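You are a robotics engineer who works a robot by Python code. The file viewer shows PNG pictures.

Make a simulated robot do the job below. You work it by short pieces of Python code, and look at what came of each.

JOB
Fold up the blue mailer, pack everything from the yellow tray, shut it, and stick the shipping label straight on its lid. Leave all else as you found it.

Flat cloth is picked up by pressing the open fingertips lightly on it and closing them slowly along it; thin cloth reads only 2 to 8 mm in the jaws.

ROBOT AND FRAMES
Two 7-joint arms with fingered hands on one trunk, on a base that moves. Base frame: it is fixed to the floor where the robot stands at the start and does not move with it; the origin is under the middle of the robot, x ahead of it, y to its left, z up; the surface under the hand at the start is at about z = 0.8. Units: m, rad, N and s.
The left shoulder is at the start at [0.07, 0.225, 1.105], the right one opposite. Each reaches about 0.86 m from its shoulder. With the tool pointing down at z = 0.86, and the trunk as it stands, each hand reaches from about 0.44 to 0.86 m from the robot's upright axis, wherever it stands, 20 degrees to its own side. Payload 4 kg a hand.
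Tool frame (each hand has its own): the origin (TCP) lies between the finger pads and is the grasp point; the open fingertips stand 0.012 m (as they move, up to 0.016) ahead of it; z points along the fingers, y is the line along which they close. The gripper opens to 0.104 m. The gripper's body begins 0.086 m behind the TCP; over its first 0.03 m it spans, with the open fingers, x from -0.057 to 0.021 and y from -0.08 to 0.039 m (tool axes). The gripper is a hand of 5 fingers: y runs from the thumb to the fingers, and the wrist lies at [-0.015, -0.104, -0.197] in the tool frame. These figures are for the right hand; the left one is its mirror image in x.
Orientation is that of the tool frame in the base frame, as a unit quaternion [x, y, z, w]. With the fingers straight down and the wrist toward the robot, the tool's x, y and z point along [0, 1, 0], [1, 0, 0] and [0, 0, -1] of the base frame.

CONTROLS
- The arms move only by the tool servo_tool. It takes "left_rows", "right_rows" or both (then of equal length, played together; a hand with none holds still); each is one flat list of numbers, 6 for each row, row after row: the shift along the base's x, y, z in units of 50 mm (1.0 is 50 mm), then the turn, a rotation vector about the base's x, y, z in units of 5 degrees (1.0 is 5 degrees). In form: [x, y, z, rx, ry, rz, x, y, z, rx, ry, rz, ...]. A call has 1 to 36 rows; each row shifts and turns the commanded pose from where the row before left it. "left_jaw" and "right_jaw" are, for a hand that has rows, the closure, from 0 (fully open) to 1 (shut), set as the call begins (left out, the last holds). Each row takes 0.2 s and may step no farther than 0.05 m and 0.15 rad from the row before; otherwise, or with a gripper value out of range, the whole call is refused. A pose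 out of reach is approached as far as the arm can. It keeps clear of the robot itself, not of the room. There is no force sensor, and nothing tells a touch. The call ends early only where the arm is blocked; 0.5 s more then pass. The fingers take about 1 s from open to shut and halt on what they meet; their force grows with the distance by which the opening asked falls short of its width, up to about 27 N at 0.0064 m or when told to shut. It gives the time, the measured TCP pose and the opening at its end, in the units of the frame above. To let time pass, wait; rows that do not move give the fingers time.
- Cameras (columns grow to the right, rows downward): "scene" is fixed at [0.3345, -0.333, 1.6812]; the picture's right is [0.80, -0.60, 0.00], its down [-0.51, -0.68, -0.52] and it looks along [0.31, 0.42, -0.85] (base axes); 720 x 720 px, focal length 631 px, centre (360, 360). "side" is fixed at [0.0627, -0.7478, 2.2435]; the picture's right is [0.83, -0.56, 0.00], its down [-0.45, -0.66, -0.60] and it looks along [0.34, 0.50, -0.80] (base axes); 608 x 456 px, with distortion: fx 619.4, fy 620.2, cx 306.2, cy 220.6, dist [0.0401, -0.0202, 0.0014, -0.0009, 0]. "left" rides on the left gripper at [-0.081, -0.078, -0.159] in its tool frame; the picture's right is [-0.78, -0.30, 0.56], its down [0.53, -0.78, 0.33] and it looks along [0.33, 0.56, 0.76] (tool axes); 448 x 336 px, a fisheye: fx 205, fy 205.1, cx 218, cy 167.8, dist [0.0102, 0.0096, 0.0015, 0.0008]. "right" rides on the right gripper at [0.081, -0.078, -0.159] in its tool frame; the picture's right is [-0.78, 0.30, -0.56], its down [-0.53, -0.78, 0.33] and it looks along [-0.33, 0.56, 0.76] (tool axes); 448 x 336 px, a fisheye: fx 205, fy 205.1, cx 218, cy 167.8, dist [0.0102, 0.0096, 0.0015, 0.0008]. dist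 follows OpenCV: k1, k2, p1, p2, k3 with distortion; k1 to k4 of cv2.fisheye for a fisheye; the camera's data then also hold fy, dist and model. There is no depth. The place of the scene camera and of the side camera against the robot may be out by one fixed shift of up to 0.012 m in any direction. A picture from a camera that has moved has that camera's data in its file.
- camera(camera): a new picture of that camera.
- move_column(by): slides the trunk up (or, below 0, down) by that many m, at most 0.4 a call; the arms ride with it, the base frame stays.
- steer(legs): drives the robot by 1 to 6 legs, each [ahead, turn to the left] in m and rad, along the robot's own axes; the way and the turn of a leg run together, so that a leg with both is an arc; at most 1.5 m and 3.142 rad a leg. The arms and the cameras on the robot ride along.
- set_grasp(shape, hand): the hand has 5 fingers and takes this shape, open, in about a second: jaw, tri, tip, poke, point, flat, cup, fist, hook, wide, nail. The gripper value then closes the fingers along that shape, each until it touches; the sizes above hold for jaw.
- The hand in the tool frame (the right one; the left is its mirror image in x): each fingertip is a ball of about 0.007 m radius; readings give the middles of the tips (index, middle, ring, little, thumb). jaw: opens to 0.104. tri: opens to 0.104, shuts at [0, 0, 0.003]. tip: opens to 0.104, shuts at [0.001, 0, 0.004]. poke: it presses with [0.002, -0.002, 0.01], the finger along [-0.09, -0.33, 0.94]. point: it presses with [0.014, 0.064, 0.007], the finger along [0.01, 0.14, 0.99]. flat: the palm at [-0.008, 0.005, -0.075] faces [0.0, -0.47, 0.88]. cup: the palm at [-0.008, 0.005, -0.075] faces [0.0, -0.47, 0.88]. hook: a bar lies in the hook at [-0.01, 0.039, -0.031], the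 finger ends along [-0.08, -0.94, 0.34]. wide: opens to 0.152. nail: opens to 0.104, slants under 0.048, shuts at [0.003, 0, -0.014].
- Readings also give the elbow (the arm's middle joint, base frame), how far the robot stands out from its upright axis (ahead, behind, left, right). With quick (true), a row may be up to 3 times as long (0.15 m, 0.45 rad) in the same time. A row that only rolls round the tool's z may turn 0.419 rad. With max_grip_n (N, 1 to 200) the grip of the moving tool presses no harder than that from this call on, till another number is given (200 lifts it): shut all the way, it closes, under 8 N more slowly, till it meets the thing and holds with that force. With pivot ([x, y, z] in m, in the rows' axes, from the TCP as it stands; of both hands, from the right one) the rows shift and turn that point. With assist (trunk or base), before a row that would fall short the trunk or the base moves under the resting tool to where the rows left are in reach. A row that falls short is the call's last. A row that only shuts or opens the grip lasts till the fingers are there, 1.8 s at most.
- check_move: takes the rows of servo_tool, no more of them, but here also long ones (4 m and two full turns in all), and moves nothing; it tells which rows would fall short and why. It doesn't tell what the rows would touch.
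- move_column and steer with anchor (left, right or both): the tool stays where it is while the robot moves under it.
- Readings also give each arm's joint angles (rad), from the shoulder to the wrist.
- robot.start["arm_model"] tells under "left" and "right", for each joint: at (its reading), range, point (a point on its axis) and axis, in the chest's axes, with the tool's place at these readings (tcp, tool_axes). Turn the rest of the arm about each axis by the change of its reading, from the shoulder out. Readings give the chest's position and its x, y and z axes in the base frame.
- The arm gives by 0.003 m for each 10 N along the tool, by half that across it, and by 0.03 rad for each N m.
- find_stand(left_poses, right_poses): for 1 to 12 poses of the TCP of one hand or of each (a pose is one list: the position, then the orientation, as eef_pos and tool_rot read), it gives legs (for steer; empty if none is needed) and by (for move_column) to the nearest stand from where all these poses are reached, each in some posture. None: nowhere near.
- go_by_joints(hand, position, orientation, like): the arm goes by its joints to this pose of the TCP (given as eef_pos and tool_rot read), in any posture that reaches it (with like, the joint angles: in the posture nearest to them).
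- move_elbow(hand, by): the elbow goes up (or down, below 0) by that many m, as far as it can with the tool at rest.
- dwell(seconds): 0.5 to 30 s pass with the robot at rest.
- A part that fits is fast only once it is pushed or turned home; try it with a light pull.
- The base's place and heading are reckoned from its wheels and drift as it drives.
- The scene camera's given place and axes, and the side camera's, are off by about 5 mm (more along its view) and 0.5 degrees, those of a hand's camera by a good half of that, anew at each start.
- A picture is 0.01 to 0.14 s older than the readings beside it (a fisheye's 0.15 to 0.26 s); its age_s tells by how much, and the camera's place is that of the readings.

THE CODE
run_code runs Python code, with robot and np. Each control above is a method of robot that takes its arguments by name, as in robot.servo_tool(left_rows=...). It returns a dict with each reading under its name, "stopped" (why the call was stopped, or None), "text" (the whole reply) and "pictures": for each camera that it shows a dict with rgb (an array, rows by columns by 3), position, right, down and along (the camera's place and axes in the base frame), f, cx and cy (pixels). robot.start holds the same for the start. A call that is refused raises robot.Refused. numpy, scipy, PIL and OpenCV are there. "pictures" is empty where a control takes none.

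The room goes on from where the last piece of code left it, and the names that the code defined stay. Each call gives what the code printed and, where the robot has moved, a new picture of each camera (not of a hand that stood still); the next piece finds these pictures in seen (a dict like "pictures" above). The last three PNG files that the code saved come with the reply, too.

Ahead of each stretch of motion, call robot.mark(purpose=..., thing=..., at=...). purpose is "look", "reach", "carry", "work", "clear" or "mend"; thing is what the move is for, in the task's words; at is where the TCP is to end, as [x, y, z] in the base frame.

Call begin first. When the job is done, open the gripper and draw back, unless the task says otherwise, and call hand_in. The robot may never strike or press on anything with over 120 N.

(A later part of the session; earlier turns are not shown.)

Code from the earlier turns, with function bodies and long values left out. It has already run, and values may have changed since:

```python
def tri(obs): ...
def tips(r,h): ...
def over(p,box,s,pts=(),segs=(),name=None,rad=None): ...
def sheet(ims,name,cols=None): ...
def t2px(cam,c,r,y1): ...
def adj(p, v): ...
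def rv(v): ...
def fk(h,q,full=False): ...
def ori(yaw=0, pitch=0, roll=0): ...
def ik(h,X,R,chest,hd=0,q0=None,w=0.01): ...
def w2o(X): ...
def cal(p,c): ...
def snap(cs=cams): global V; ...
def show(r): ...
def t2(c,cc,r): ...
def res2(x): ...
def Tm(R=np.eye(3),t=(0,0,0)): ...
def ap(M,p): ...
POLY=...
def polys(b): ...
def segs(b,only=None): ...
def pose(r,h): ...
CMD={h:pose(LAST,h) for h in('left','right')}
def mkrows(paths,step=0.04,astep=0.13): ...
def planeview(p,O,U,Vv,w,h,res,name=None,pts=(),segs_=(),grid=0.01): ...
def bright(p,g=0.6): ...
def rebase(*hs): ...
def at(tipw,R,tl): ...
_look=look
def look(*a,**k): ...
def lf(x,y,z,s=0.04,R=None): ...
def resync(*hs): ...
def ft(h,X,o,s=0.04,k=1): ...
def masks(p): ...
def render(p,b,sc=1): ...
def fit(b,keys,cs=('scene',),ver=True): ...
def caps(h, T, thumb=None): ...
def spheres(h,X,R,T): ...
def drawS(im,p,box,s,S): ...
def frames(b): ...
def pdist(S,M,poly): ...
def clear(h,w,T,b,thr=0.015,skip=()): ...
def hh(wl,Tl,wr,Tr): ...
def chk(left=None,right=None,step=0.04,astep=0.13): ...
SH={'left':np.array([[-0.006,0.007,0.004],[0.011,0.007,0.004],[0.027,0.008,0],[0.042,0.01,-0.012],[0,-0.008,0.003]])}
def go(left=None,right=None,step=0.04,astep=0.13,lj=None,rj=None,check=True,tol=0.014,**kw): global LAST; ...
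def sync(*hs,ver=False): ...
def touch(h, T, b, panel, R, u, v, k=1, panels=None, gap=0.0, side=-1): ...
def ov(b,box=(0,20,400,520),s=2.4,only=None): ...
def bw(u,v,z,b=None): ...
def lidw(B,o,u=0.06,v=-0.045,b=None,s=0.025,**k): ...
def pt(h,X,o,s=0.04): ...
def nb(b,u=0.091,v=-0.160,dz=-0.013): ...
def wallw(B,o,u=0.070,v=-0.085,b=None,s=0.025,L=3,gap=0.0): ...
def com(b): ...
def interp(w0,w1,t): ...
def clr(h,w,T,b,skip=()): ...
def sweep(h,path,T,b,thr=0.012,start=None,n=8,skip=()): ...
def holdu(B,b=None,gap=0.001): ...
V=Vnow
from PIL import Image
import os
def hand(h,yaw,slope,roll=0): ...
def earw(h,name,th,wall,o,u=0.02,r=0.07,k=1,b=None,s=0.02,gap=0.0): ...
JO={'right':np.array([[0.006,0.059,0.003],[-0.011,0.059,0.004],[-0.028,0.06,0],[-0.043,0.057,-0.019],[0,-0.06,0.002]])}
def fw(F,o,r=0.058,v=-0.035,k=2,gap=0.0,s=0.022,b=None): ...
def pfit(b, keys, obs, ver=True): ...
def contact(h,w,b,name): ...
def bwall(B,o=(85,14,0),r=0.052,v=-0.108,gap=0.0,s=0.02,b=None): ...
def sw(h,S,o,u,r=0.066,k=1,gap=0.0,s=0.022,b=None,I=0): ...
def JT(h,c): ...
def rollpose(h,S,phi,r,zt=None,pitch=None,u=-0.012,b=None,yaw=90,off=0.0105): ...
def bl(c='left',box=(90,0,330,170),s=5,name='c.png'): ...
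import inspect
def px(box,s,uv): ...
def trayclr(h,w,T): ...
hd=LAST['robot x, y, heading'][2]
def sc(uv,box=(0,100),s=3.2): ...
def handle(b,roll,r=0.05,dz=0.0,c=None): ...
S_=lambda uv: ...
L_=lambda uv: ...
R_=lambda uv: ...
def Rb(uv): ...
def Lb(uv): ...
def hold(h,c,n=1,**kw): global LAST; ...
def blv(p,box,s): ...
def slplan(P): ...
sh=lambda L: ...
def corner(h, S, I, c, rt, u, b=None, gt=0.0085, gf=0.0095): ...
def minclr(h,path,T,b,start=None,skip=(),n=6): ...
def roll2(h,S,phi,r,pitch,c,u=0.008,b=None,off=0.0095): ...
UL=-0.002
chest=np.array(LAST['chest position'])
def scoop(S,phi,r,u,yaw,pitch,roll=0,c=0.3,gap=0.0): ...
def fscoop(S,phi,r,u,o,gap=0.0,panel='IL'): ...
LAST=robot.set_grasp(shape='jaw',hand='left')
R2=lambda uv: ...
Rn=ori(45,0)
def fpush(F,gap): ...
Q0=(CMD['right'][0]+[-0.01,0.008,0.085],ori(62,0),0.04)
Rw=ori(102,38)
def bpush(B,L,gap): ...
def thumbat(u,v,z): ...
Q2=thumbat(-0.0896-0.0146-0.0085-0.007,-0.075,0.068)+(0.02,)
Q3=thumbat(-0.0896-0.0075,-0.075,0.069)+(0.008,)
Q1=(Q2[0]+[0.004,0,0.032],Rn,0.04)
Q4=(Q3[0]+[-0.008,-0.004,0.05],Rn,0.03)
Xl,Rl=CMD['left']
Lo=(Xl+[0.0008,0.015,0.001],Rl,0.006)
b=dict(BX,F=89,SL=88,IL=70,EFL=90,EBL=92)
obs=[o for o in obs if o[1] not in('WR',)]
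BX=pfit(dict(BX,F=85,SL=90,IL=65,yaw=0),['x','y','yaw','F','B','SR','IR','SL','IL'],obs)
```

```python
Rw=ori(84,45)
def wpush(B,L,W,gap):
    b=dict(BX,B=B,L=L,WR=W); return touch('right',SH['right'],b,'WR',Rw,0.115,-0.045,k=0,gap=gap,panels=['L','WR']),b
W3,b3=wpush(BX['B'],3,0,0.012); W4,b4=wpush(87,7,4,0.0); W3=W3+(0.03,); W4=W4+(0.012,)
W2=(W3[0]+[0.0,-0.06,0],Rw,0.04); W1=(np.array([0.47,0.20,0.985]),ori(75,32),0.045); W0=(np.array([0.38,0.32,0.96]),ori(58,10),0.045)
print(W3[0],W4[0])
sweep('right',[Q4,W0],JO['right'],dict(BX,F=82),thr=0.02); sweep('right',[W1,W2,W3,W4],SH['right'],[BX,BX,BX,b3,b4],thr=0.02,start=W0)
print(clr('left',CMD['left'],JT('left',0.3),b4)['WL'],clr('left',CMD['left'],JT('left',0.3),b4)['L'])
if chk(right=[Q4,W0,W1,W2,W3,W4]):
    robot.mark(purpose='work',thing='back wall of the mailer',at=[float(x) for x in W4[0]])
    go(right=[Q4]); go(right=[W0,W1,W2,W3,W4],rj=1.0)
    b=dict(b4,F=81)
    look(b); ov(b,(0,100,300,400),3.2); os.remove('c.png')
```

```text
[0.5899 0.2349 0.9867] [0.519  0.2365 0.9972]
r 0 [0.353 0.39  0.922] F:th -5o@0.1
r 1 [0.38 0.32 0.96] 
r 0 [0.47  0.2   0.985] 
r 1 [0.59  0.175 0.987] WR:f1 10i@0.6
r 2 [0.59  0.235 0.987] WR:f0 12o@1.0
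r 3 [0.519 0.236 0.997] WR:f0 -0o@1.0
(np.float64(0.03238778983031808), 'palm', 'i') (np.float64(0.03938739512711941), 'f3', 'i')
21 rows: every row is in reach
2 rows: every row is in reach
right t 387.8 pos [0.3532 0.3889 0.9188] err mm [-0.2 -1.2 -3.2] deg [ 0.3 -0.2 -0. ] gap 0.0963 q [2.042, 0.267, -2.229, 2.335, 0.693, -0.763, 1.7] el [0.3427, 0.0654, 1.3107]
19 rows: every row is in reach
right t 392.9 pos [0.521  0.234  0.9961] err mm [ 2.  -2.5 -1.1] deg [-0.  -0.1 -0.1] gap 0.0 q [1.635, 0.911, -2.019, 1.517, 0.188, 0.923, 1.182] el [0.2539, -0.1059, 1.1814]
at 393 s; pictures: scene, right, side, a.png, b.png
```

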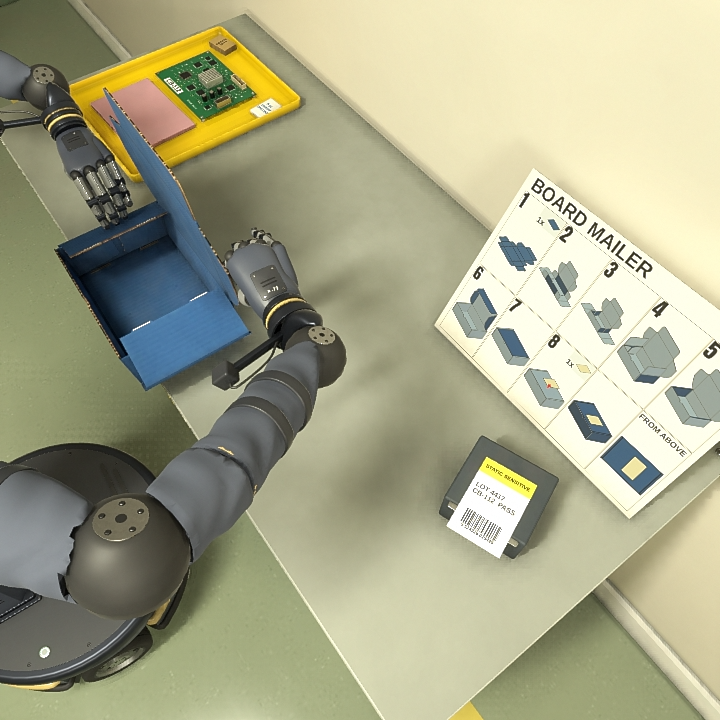

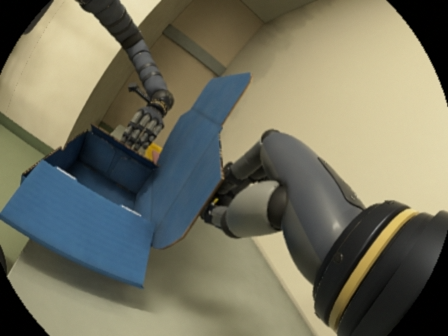

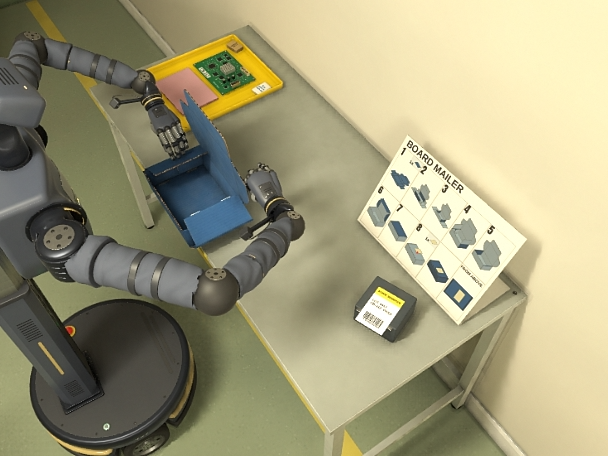

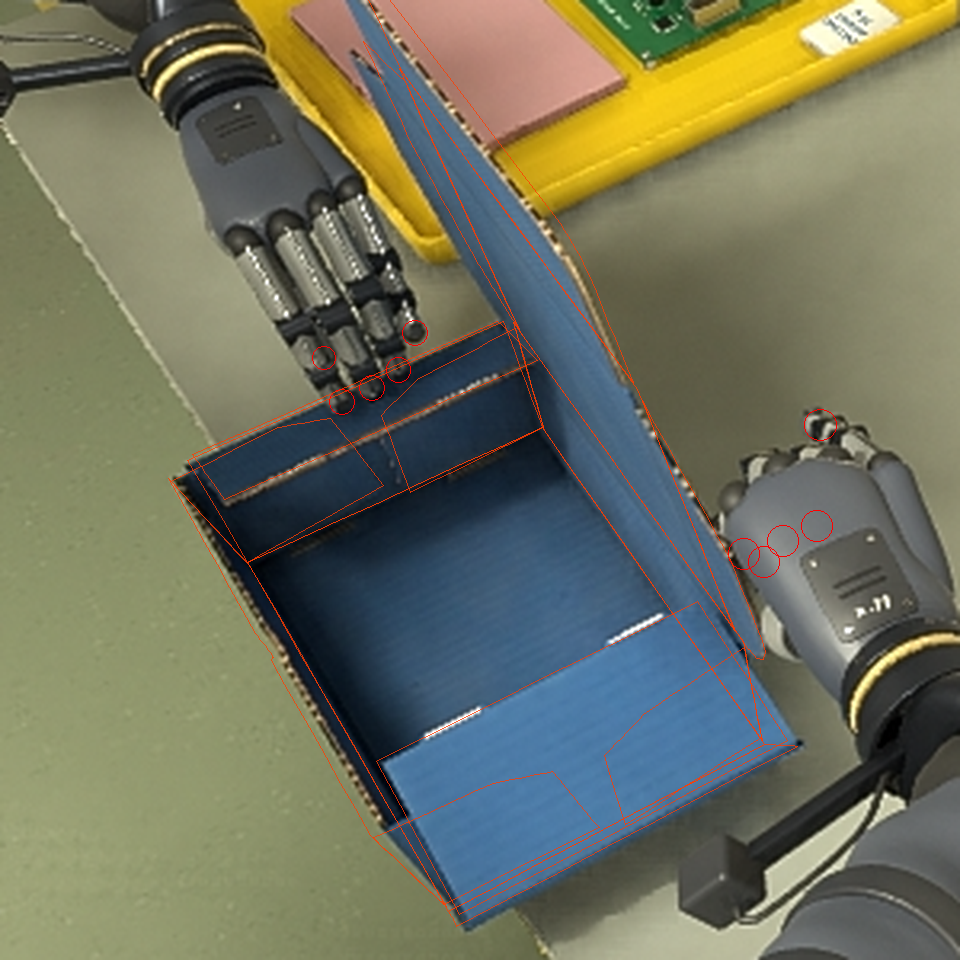

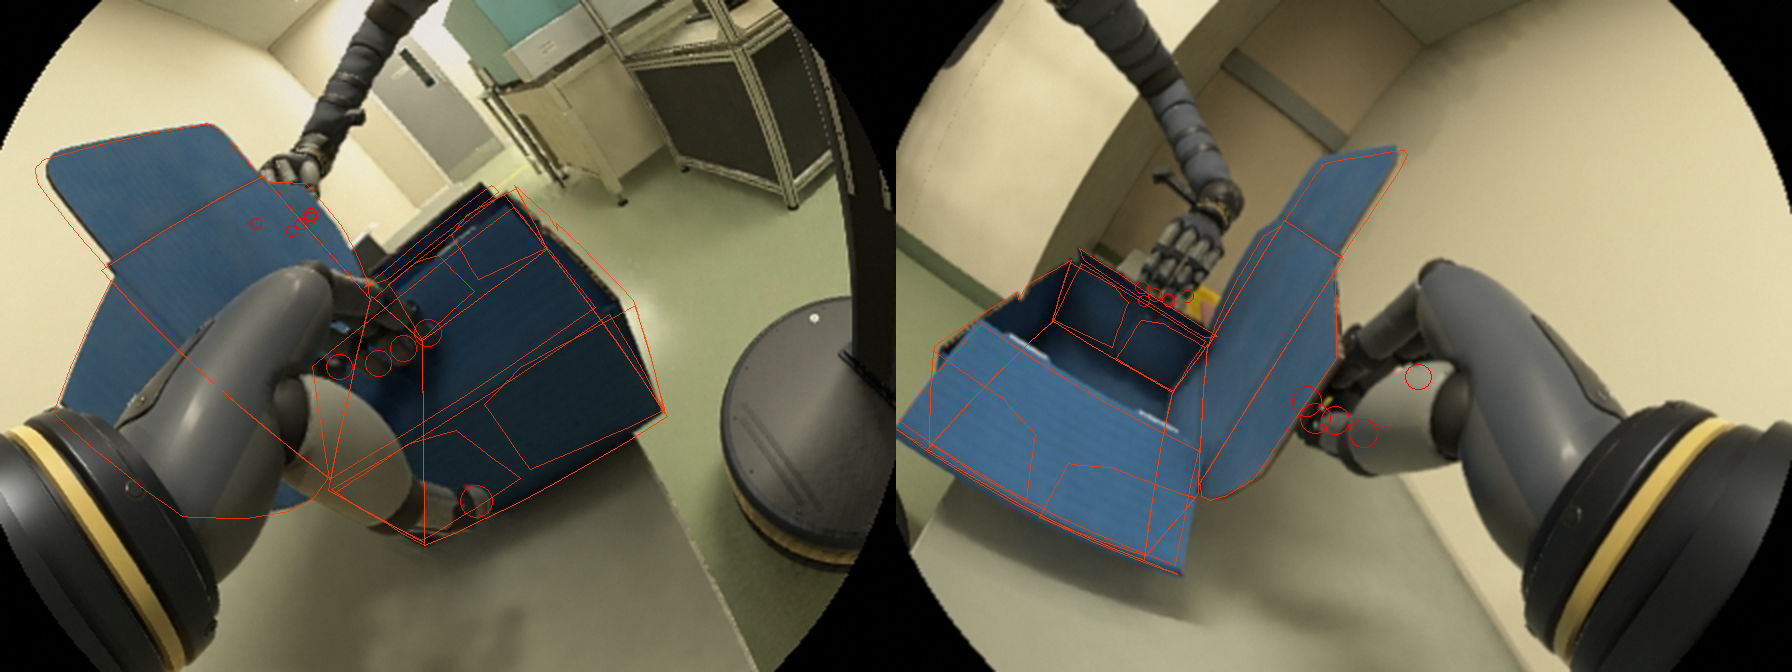

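```python
BX.update(F=84,B=87,L=8)
look(BX); ov(BX,(0,100,300,400),3.2)
Image.fromarray(V['scene']['rgb']).save('c.png')
print(LAST['text'])
```

```text
time_s: 392.9
left_eef_pos: [0.4286, 0.555, 0.8962]
left_tool_rot: [0.971, -0.029, -0.005, 0.238]
left_finger_gap: 0.0728
left_shape: jaw
left_fingertips: [[-0.0056, 0.044, 0.004], [0.011, 0.0447, 0.0034], [0.027, 0.044, 0.0004], [0.0427, 0.0465, -0.0141], [0.0005, -0.0449, 0.0027]]
left_joint angles: [1.34, 1.22, -1.761, 1.787, -0.452, 0.887, 1.426]
left_elbow: [0.2152, 0.898, 1.1412]
right_eef_pos: [0.521, 0.234, 0.9961]
right_tool_rot: [0.049, 0.923, 0.382, 0.021]
right_finger_gap: 0.0
right_shape: jaw
right_fingertips: [[0.007, 0.0033, 0.0034], [-0.0107, 0.002, 0.0031], [-0.0269, 0.0024, 0.0004], [-0.0432, 0.0425, -0.012], [0.0006, -0.003, 0.0016]]
right_joint angles: [1.635, 0.911, -2.019, 1.517, 0.188, 0.923, 1.182]
right_elbow: [0.2539, -0.1059, 1.1814]
right joints allow a turn about the tool's z of: [4.363, -6.283]
trunk travel left (down, up): [-0.67, 0.27]
robot x, y, heading: [-0.0078, 0.3786, -0.051]
stands out: [0.594, 0.27, 0.597, 0.55]
chest position: [-0.008, 0.3801, 1.1757]
chest axes: [[0.9988, -0.0486, 0.0001], [0.0486, 0.9988, 0.0], [-0.0001, 0.0, 1.0]]
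at 393 s; pictures: a.png, b.png, c.png
```

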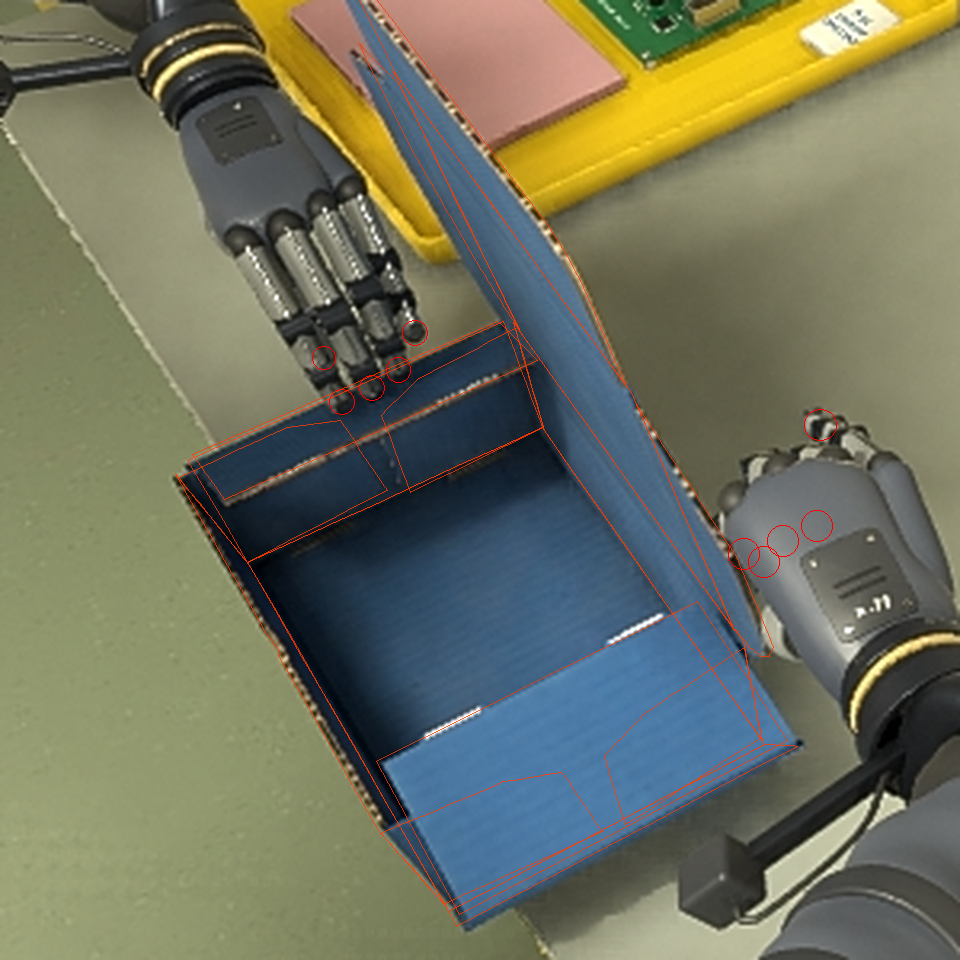

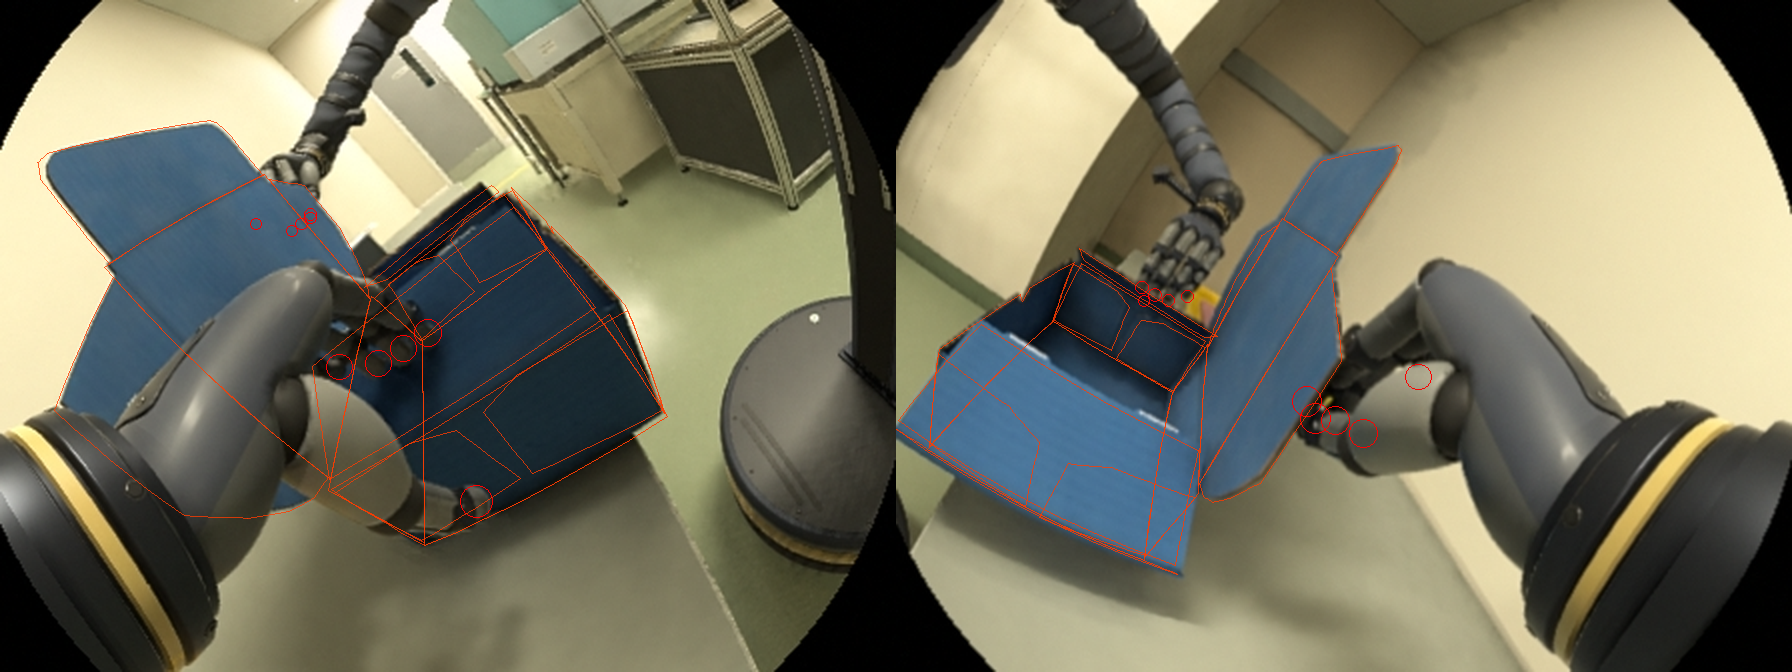

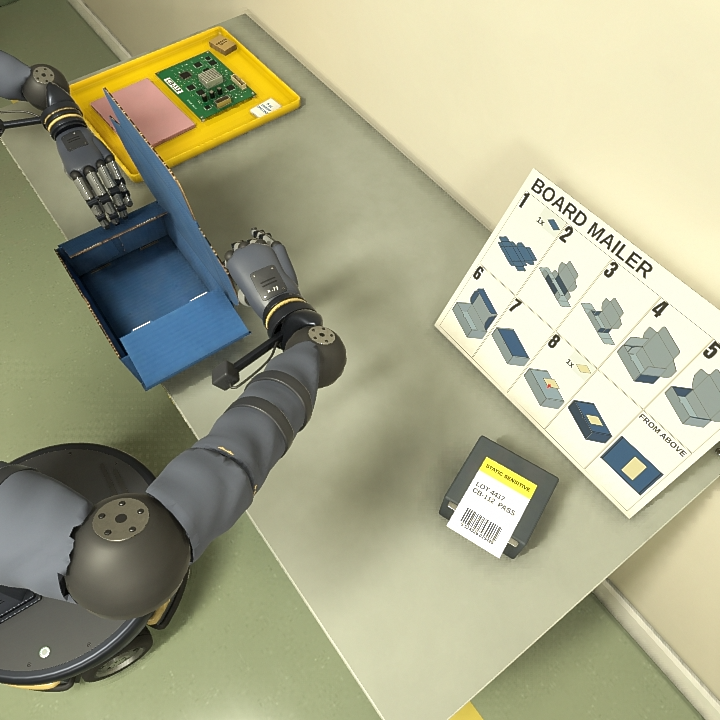

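```python
seq=[(89,88,.046,24),(89,105,.056,15),(89,125,.064,4)]
PW=[];PB=[dict(BX)]
for S,phi,r,p in seq:
    w,b=roll2('left',S,phi,r,p,0.3,u=UL); PW.append(w); PB.append(b)
    print(S,phi,np.round(w[0],4),'thumb',np.round(w[0]+w[1]@JT('left',0.3)[4],4),'mid',np.round(w[0]+w[1]@JT('left',0.3)[1],4))
sweep('left',PW,JT('left',0.3),PB,thr=0.01)
chk(left=PW)
w,c,b,p=rollpose('left',90,180,0.052,zt=0.033,u=UL); print(w[0],c,p)
for phi in (125,140,160):
    w_,c_,b_,p_=rollpose('left',90,phi,0.058,zt=0.033,u=UL); print(phi,w_[0],c_,p_)
print({k:np.round(np.array(v),4).tolist() for k,v in POLY.items()})
```

```text
89 88 [0.4291 0.544  0.8876] thumb [0.4303 0.5836 0.8675] mid [0.4389 0.5024 0.9016]
89 105 [0.4288 0.5339 0.8774] thumb [0.4301 0.5761 0.8637] mid [0.4385 0.4906 0.8848]
89 125 [0.4288 0.5322 0.8613] thumb [0.4301 0.5763 0.8559] mid [0.4384 0.4883 0.8603]
l 0 [0.429 0.544 0.888] IL:f1 -1o@0.2
l 1 [0.429 0.534 0.877] IL:f1 0o@0.5
l 2 [0.429 0.532 0.861] IL:f1 0o@0.5
5 rows: every row is in reach
[0.4292 0.5474 0.8368] 0.8864936175643608 3.2062333774475578
125 [0.4286 0.5273 0.8517] 0.42105750521681773 24.627035646057433
140 [0.4287 0.5308 0.8449] 0.5357670948550156 16.2718701279037
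160 [0.429  0.5379 0.8378] 0.7024657478501929 4.485186161536196
{'floor': [[-0.0896, -0.1345], [0.0896, -0.1345], [0.0896, 0.1345], [-0.0896, 0.1345]], 'F': [[0.0, -0.1315], [-0.082, -0.1315], [-0.082, -0.01], [-0.072, 0.0], [-0.082, 0.01], [-0.082, 0.1315], [0.0, 0.1315]], 'B': [[0.0, -0.1315], [0.0833, -0.1315], [0.0833, 0.1315], [0.0, 0.1315]], 'L': [[0.0, -0.123], [0.1764, -0.123], [0.1764, 0.123], [0.0, 0.123]], 'T': [[0.0, -0.1187], [0.062, -0.1187], [0.073, -0.113], [0.077, -0.103], [0.077, 0.103], [0.073, 0.113], [0.062, 0.1187], [0.0, 0.1187]], 'WR': [[0.002, 0.0], [0.009, -0.02], [0.024, -0.039], [0.046, -0.057], [0.075, -0.075], [0.143, -0.075], [0.169, 0.0]], 'EFR': [[-0.003, 0.0], [-0.003, -0.085], [-0.064, -0.085], [-0.076, -0.06], [-0.079, 0.0]], 'EBR': [[0.003, 0.0], [0.003, -0.085], [0.064, -0.085], [0.076, -0.06], [0.079, 0.0]], 'SR': [[-0.0896, 0.0], [-0.0896, -0.0845], [0.0896, -0.0845], [0.0896, 0.0]], 'IR': [[-0.086, 0.0], [-0.0835, -0.082], [0.0835, -0.082], [0.086, 0.0]], 'WL': [[0.002, 0.0], [0.009, 0.02], [0.024, 0.039], [0.046, 0.057], [0.075, 0.075], [0.143, 0.075], [0.169, 0.0]], 'EFL': [[-0.003, 0.0], [-0.003, 0.085], [-0.064, 0.085], [-0.076, 0.06], [-0.079, 0.0]], 'EBL': [[0.003, 0.0], [0.003, 0.085], [0.064, 0.085], [0.076, 0.06], [0.079, 0.0]], 'SL': [[-0.0896, 0.0], [-0.0896, 0.0845], [0.0896, 0.0845], [0.0896, 0.0]], 'IL': [[-0.086, 0.0], [-0.0835, 0.082], [0.0835, 0.082], [0.086, 0.0]]}
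at 393 s; pictures: scene, side
```

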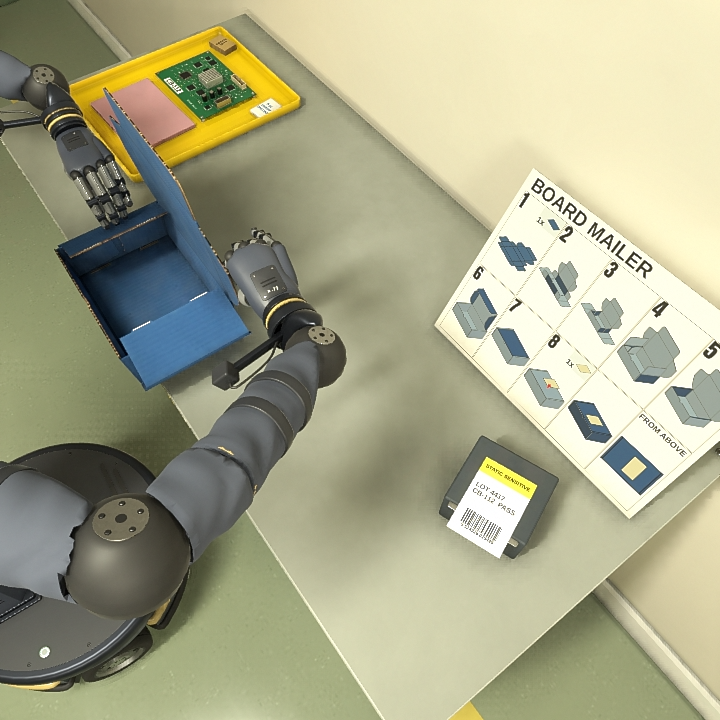

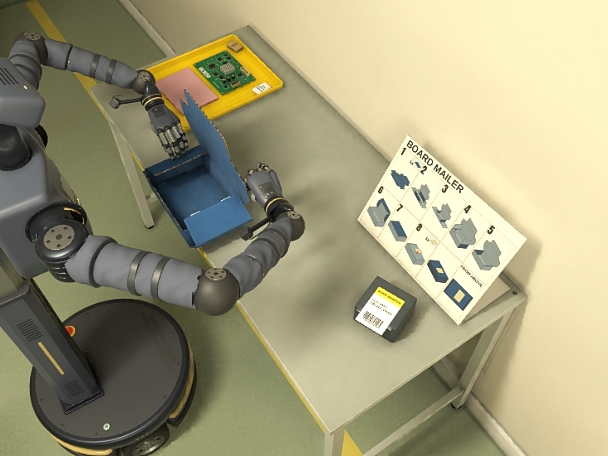

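```python
robot.mark(purpose='work',thing='mailer left inner wall',at=[float(x) for x in PW[2][0]])
go(left=PW)
look(PB[3]); ov(PB[3],(0,100,300,400),3.2)
```

```text
5 rows: every row is in reach
left t 394.3 pos [0.4319 0.5327 0.8622] err mm [3.1 0.5 0.9] deg [-0.  -0.1  0. ] gap 0.073 q [1.63, 1.045, -2.047, 1.922, -1.005, 0.681, 2.046] el [0.2658, 0.8682, 1.1759]
at 397 s; pictures: scene, left, side, c.png, a.png, b.png
```

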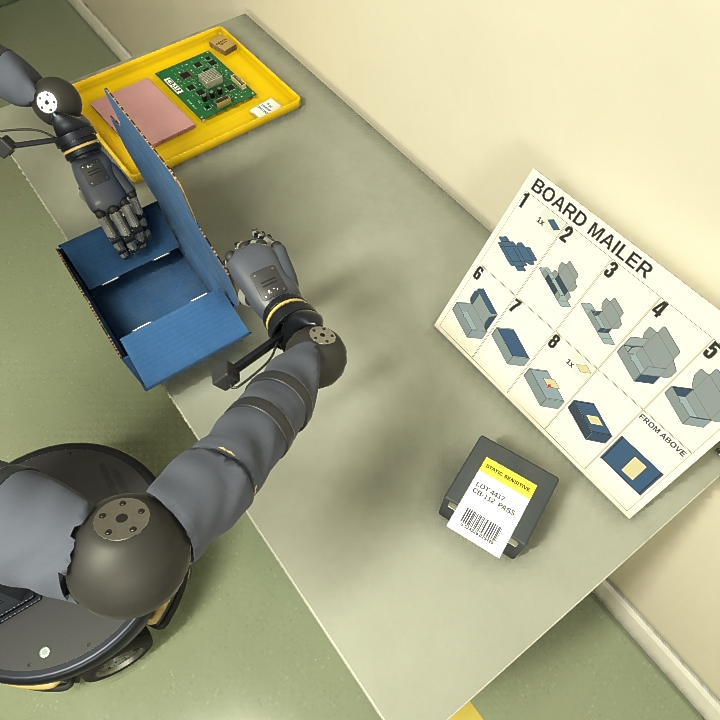

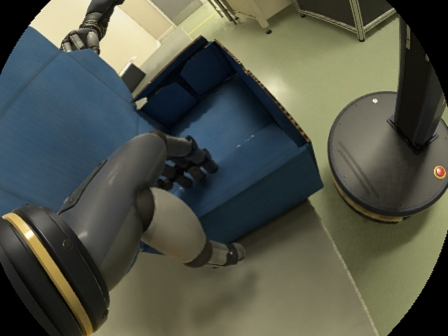

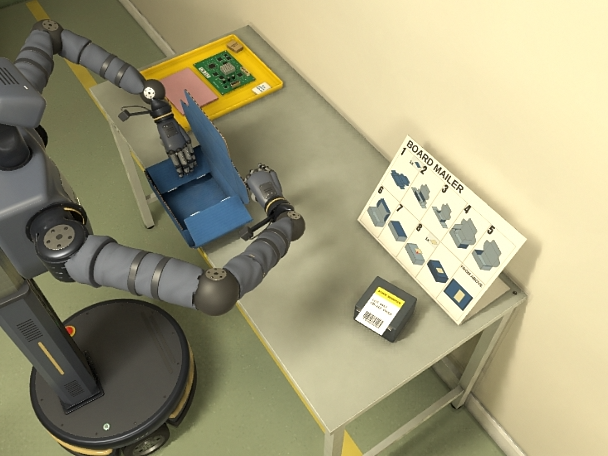

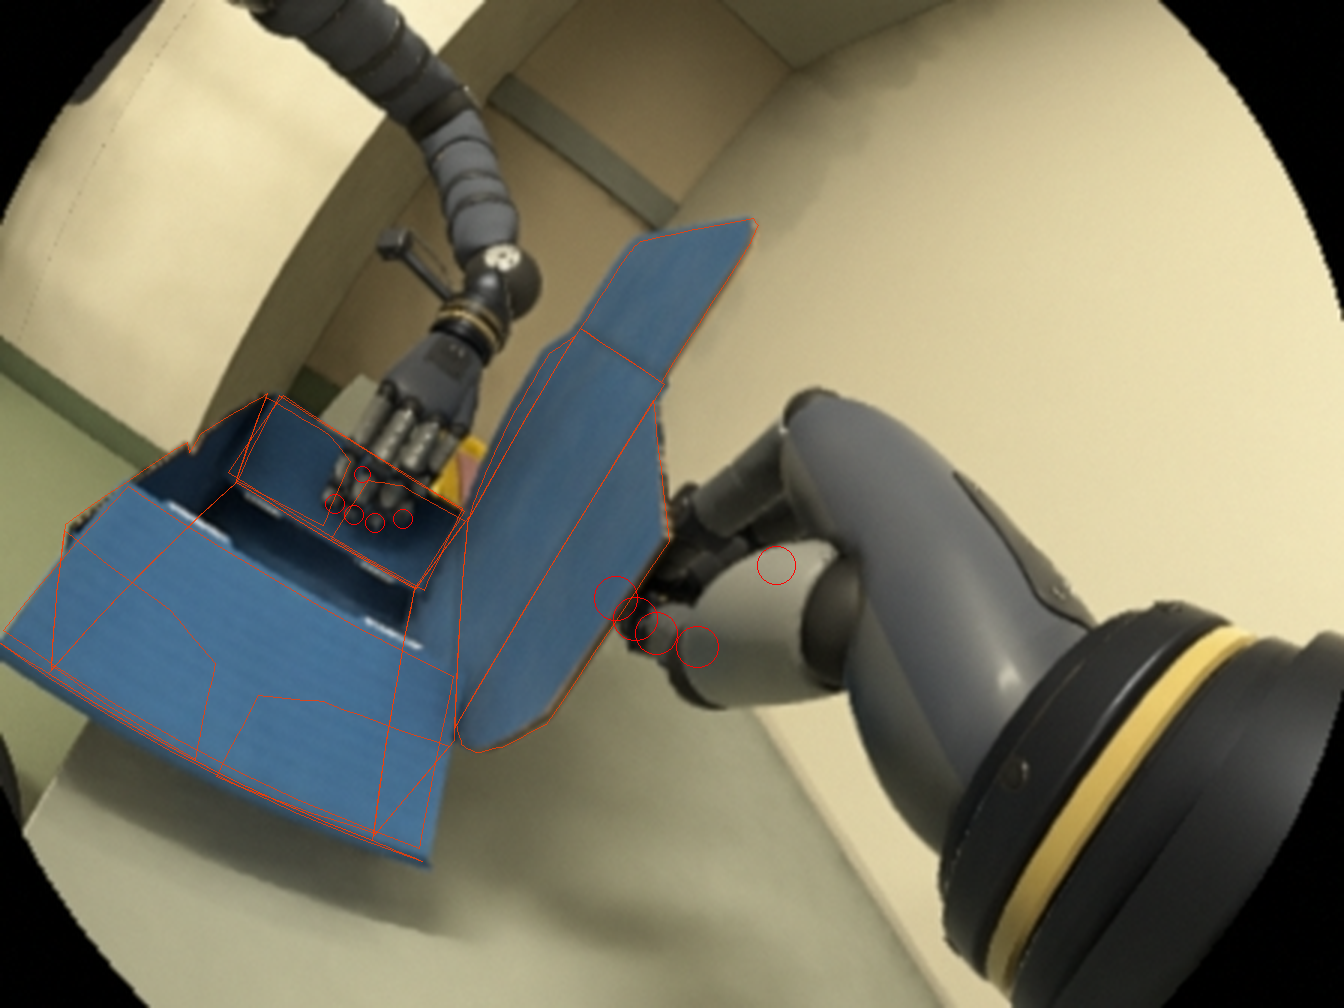

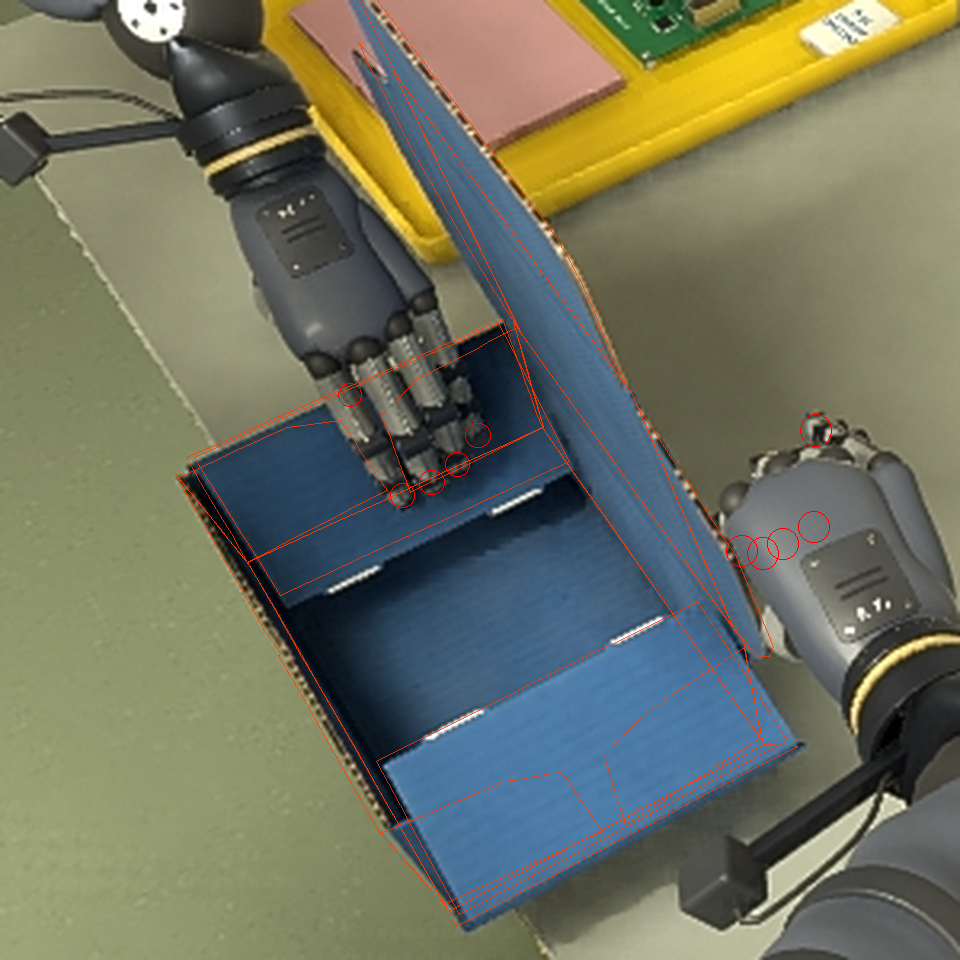

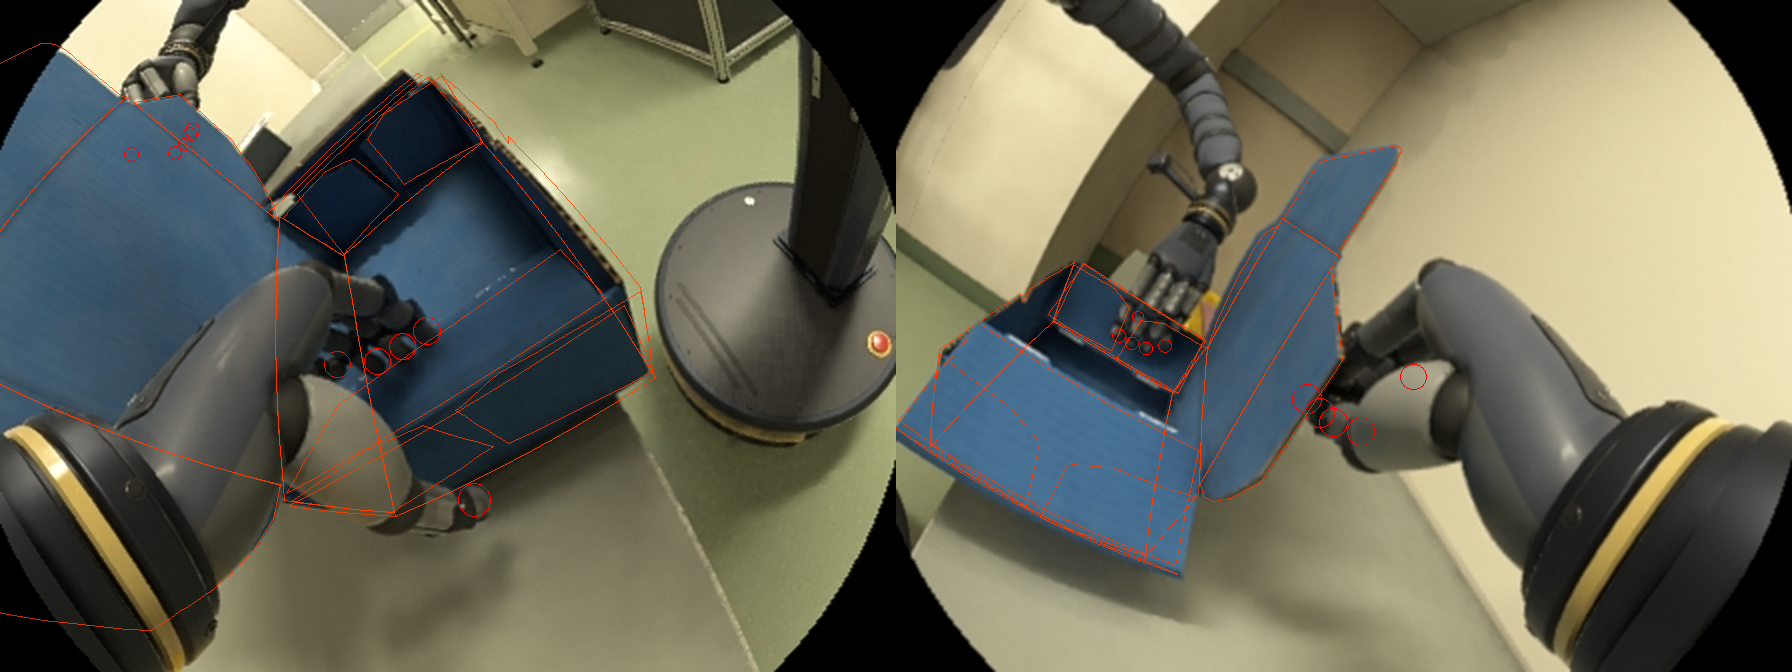

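```python
w1,c1,b1,p1=rollpose('left',90,140,0.056,zt=0.040,u=UL,pitch=None)
wp,cp,bp,pp=rollpose('left',90,180,0.052,zt=0.033,u=UL)
print(w1[0],p1,wp[0],pp)
Rp=wp[1]
# pinch pose: thumb stays ~0.0 at the end, so TCP sits just outside the outer wall
out=frames(BX)['floor'][:3,1]
wA=(np.array([0.4290,0.5345,0.850]),ori(BX['yaw']-90,4),0.006)
wB=(wp[0]+out*0.006,Rp,0.003)
chk(left=[wA,wB])
robot.mark(purpose='work',thing='mailer left inner wall',at=[float(x) for x in wB[0]])
go(left=[wA,wB],lj=1.0,max_grip_n=12)
print(LAST['left_fingertips'])
bb=dict(BX,SL=90,IL=175)
look(bb); ov(bb,(0,100,300,400),3.2)
print(LAST['left_fingertips'],LAST['left_finger_gap'])
```

```text
[0.4288 0.5312 0.8492] 11.656914135095516 [0.4292 0.5474 0.8368] 3.2062333774475578
10 rows: every row is in reach
10 rows: every row is in reach
left t 402.5 pos [0.4307 0.5522 0.8359] err mm [ 1.3 -1.2 -0.9] deg [-0.5  0.1 -0.1] gap 0.0492 q [1.564, 1.07, -2.042, 1.876, -0.988, 0.681, 1.948] el [0.261, 0.8723, 1.1627]
[[-0.0057, 0.0356, 0.004], [0.0118, 0.0396, 0.0043], [0.0275, 0.0374, -0.0004], [0.0417, 0.0373, -0.0123], [-0.0009, -0.0203, 0.0021]]
[[-0.0057, 0.0356, 0.004], [0.0118, 0.0396, 0.0043], [0.0275, 0.0374, -0.0004], [0.0417, 0.0373, -0.0123], [-0.0009, -0.0203, 0.0021]] 0.0492
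at 405 s; pictures: scene, left, side, c.png, a.png, b.png
```

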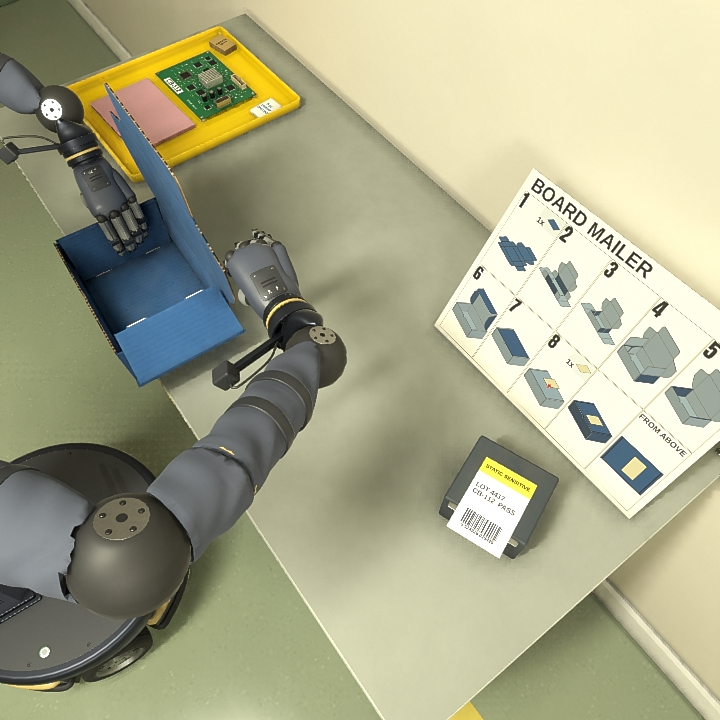

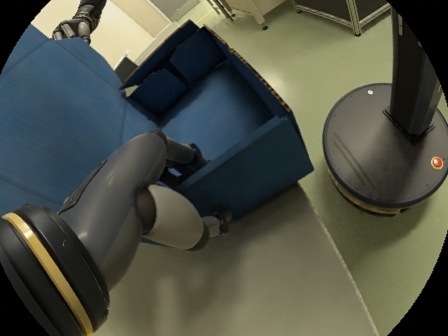

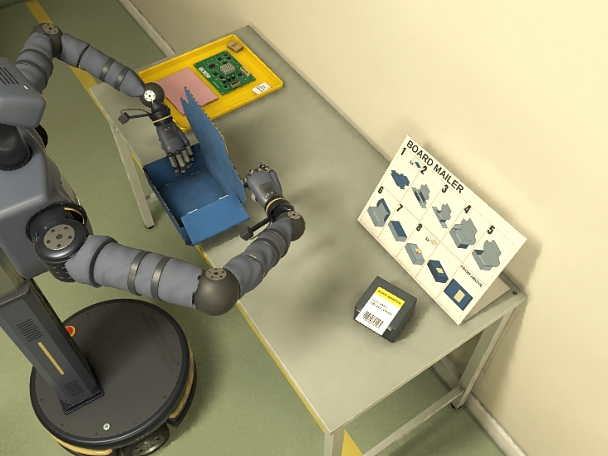

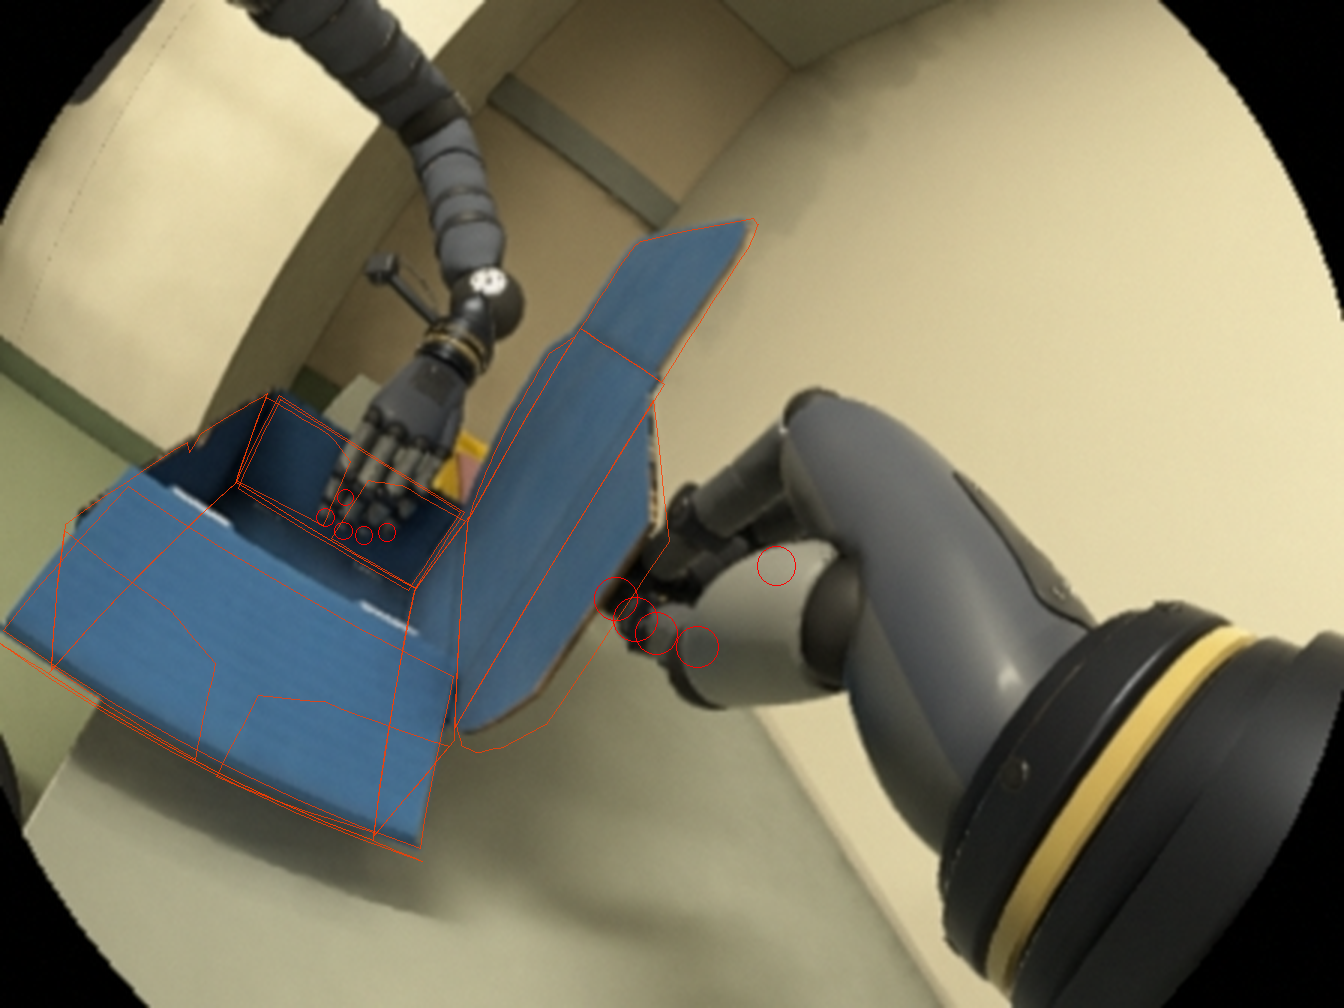

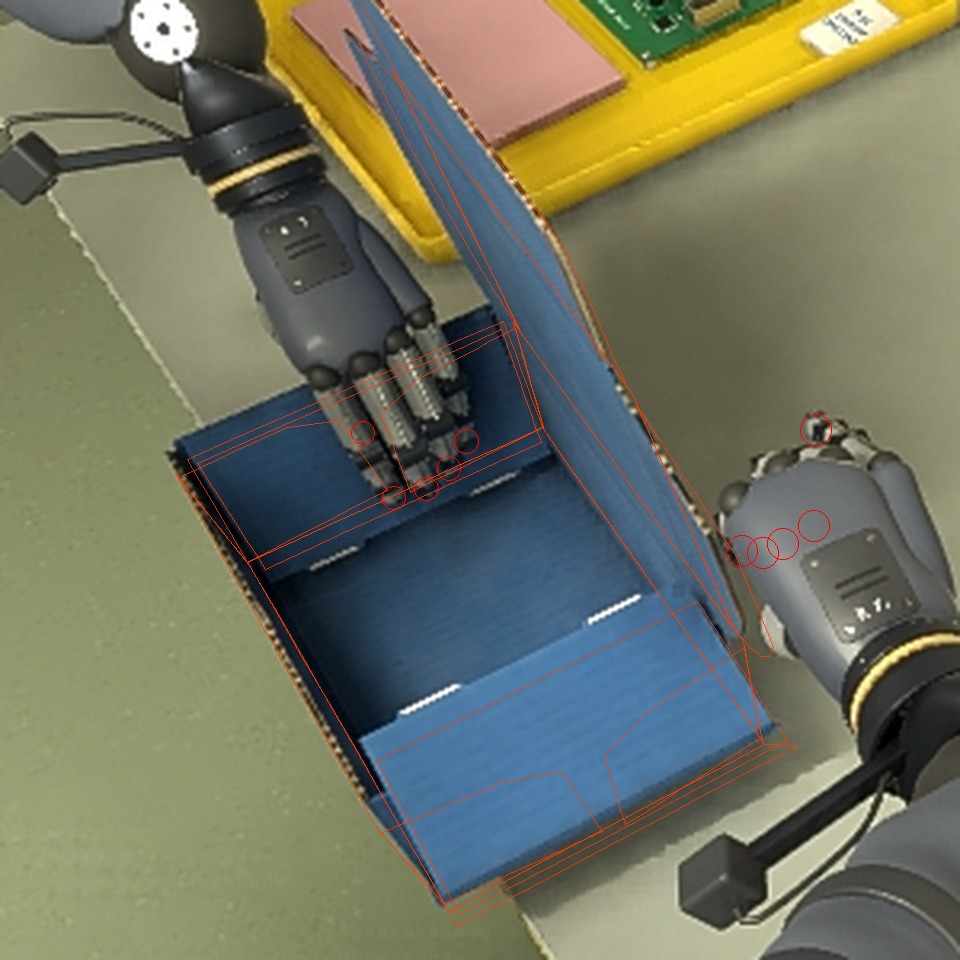

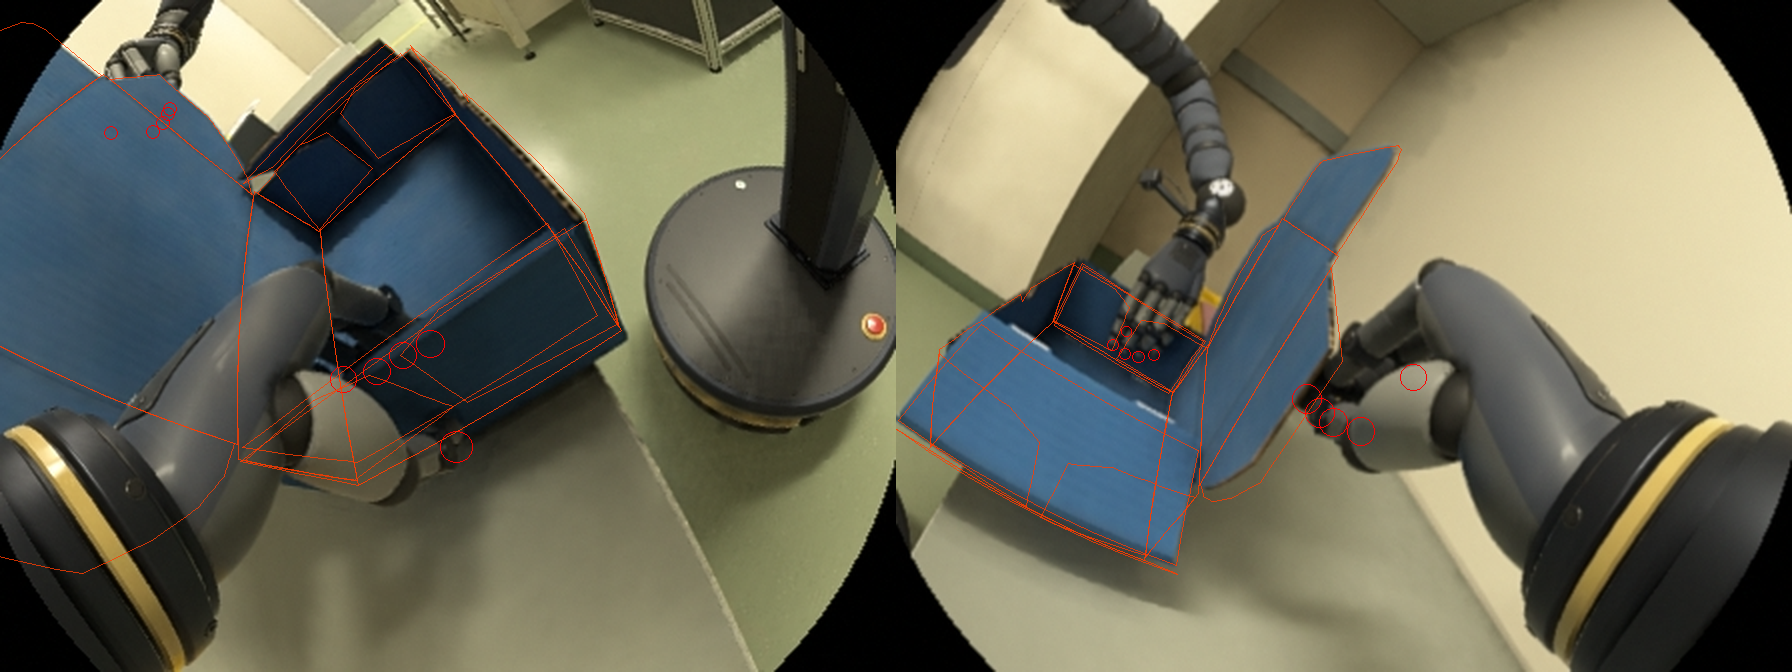

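```python
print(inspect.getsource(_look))
r=robot.camera(camera='scene'); print(r['text'])
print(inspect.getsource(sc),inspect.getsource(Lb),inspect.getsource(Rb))
```

```text
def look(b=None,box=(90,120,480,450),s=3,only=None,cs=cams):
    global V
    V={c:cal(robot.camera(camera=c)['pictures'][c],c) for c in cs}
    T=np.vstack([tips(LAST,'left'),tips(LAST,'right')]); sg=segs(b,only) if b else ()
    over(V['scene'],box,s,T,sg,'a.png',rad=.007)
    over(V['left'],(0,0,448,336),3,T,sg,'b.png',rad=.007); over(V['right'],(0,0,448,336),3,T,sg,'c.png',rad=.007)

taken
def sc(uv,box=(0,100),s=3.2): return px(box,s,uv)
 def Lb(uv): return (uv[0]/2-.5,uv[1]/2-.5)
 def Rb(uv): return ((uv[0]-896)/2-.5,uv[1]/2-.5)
at 407 s; pictures: none, as the robot has not moved
```

```python
hold('left',1.0,2,max_grip_n=12)
look(bb); ov(bb,(0,100,300,400),3.2)
```

```text
t 410.4 None [0.4275, 0.5537, 0.8371] 0.0259 [[-0.0061, 0.0249, 0.0044], [0.0111, 0.0253, 0.0026], [0.0268, 0.0245, 0.0], [0.0417, 0.0249, -0.0127], [-0.0012, -0.0103, 0.0025]]
at 413 s; pictures: scene, left, side, c.png, a.png, b.png
```

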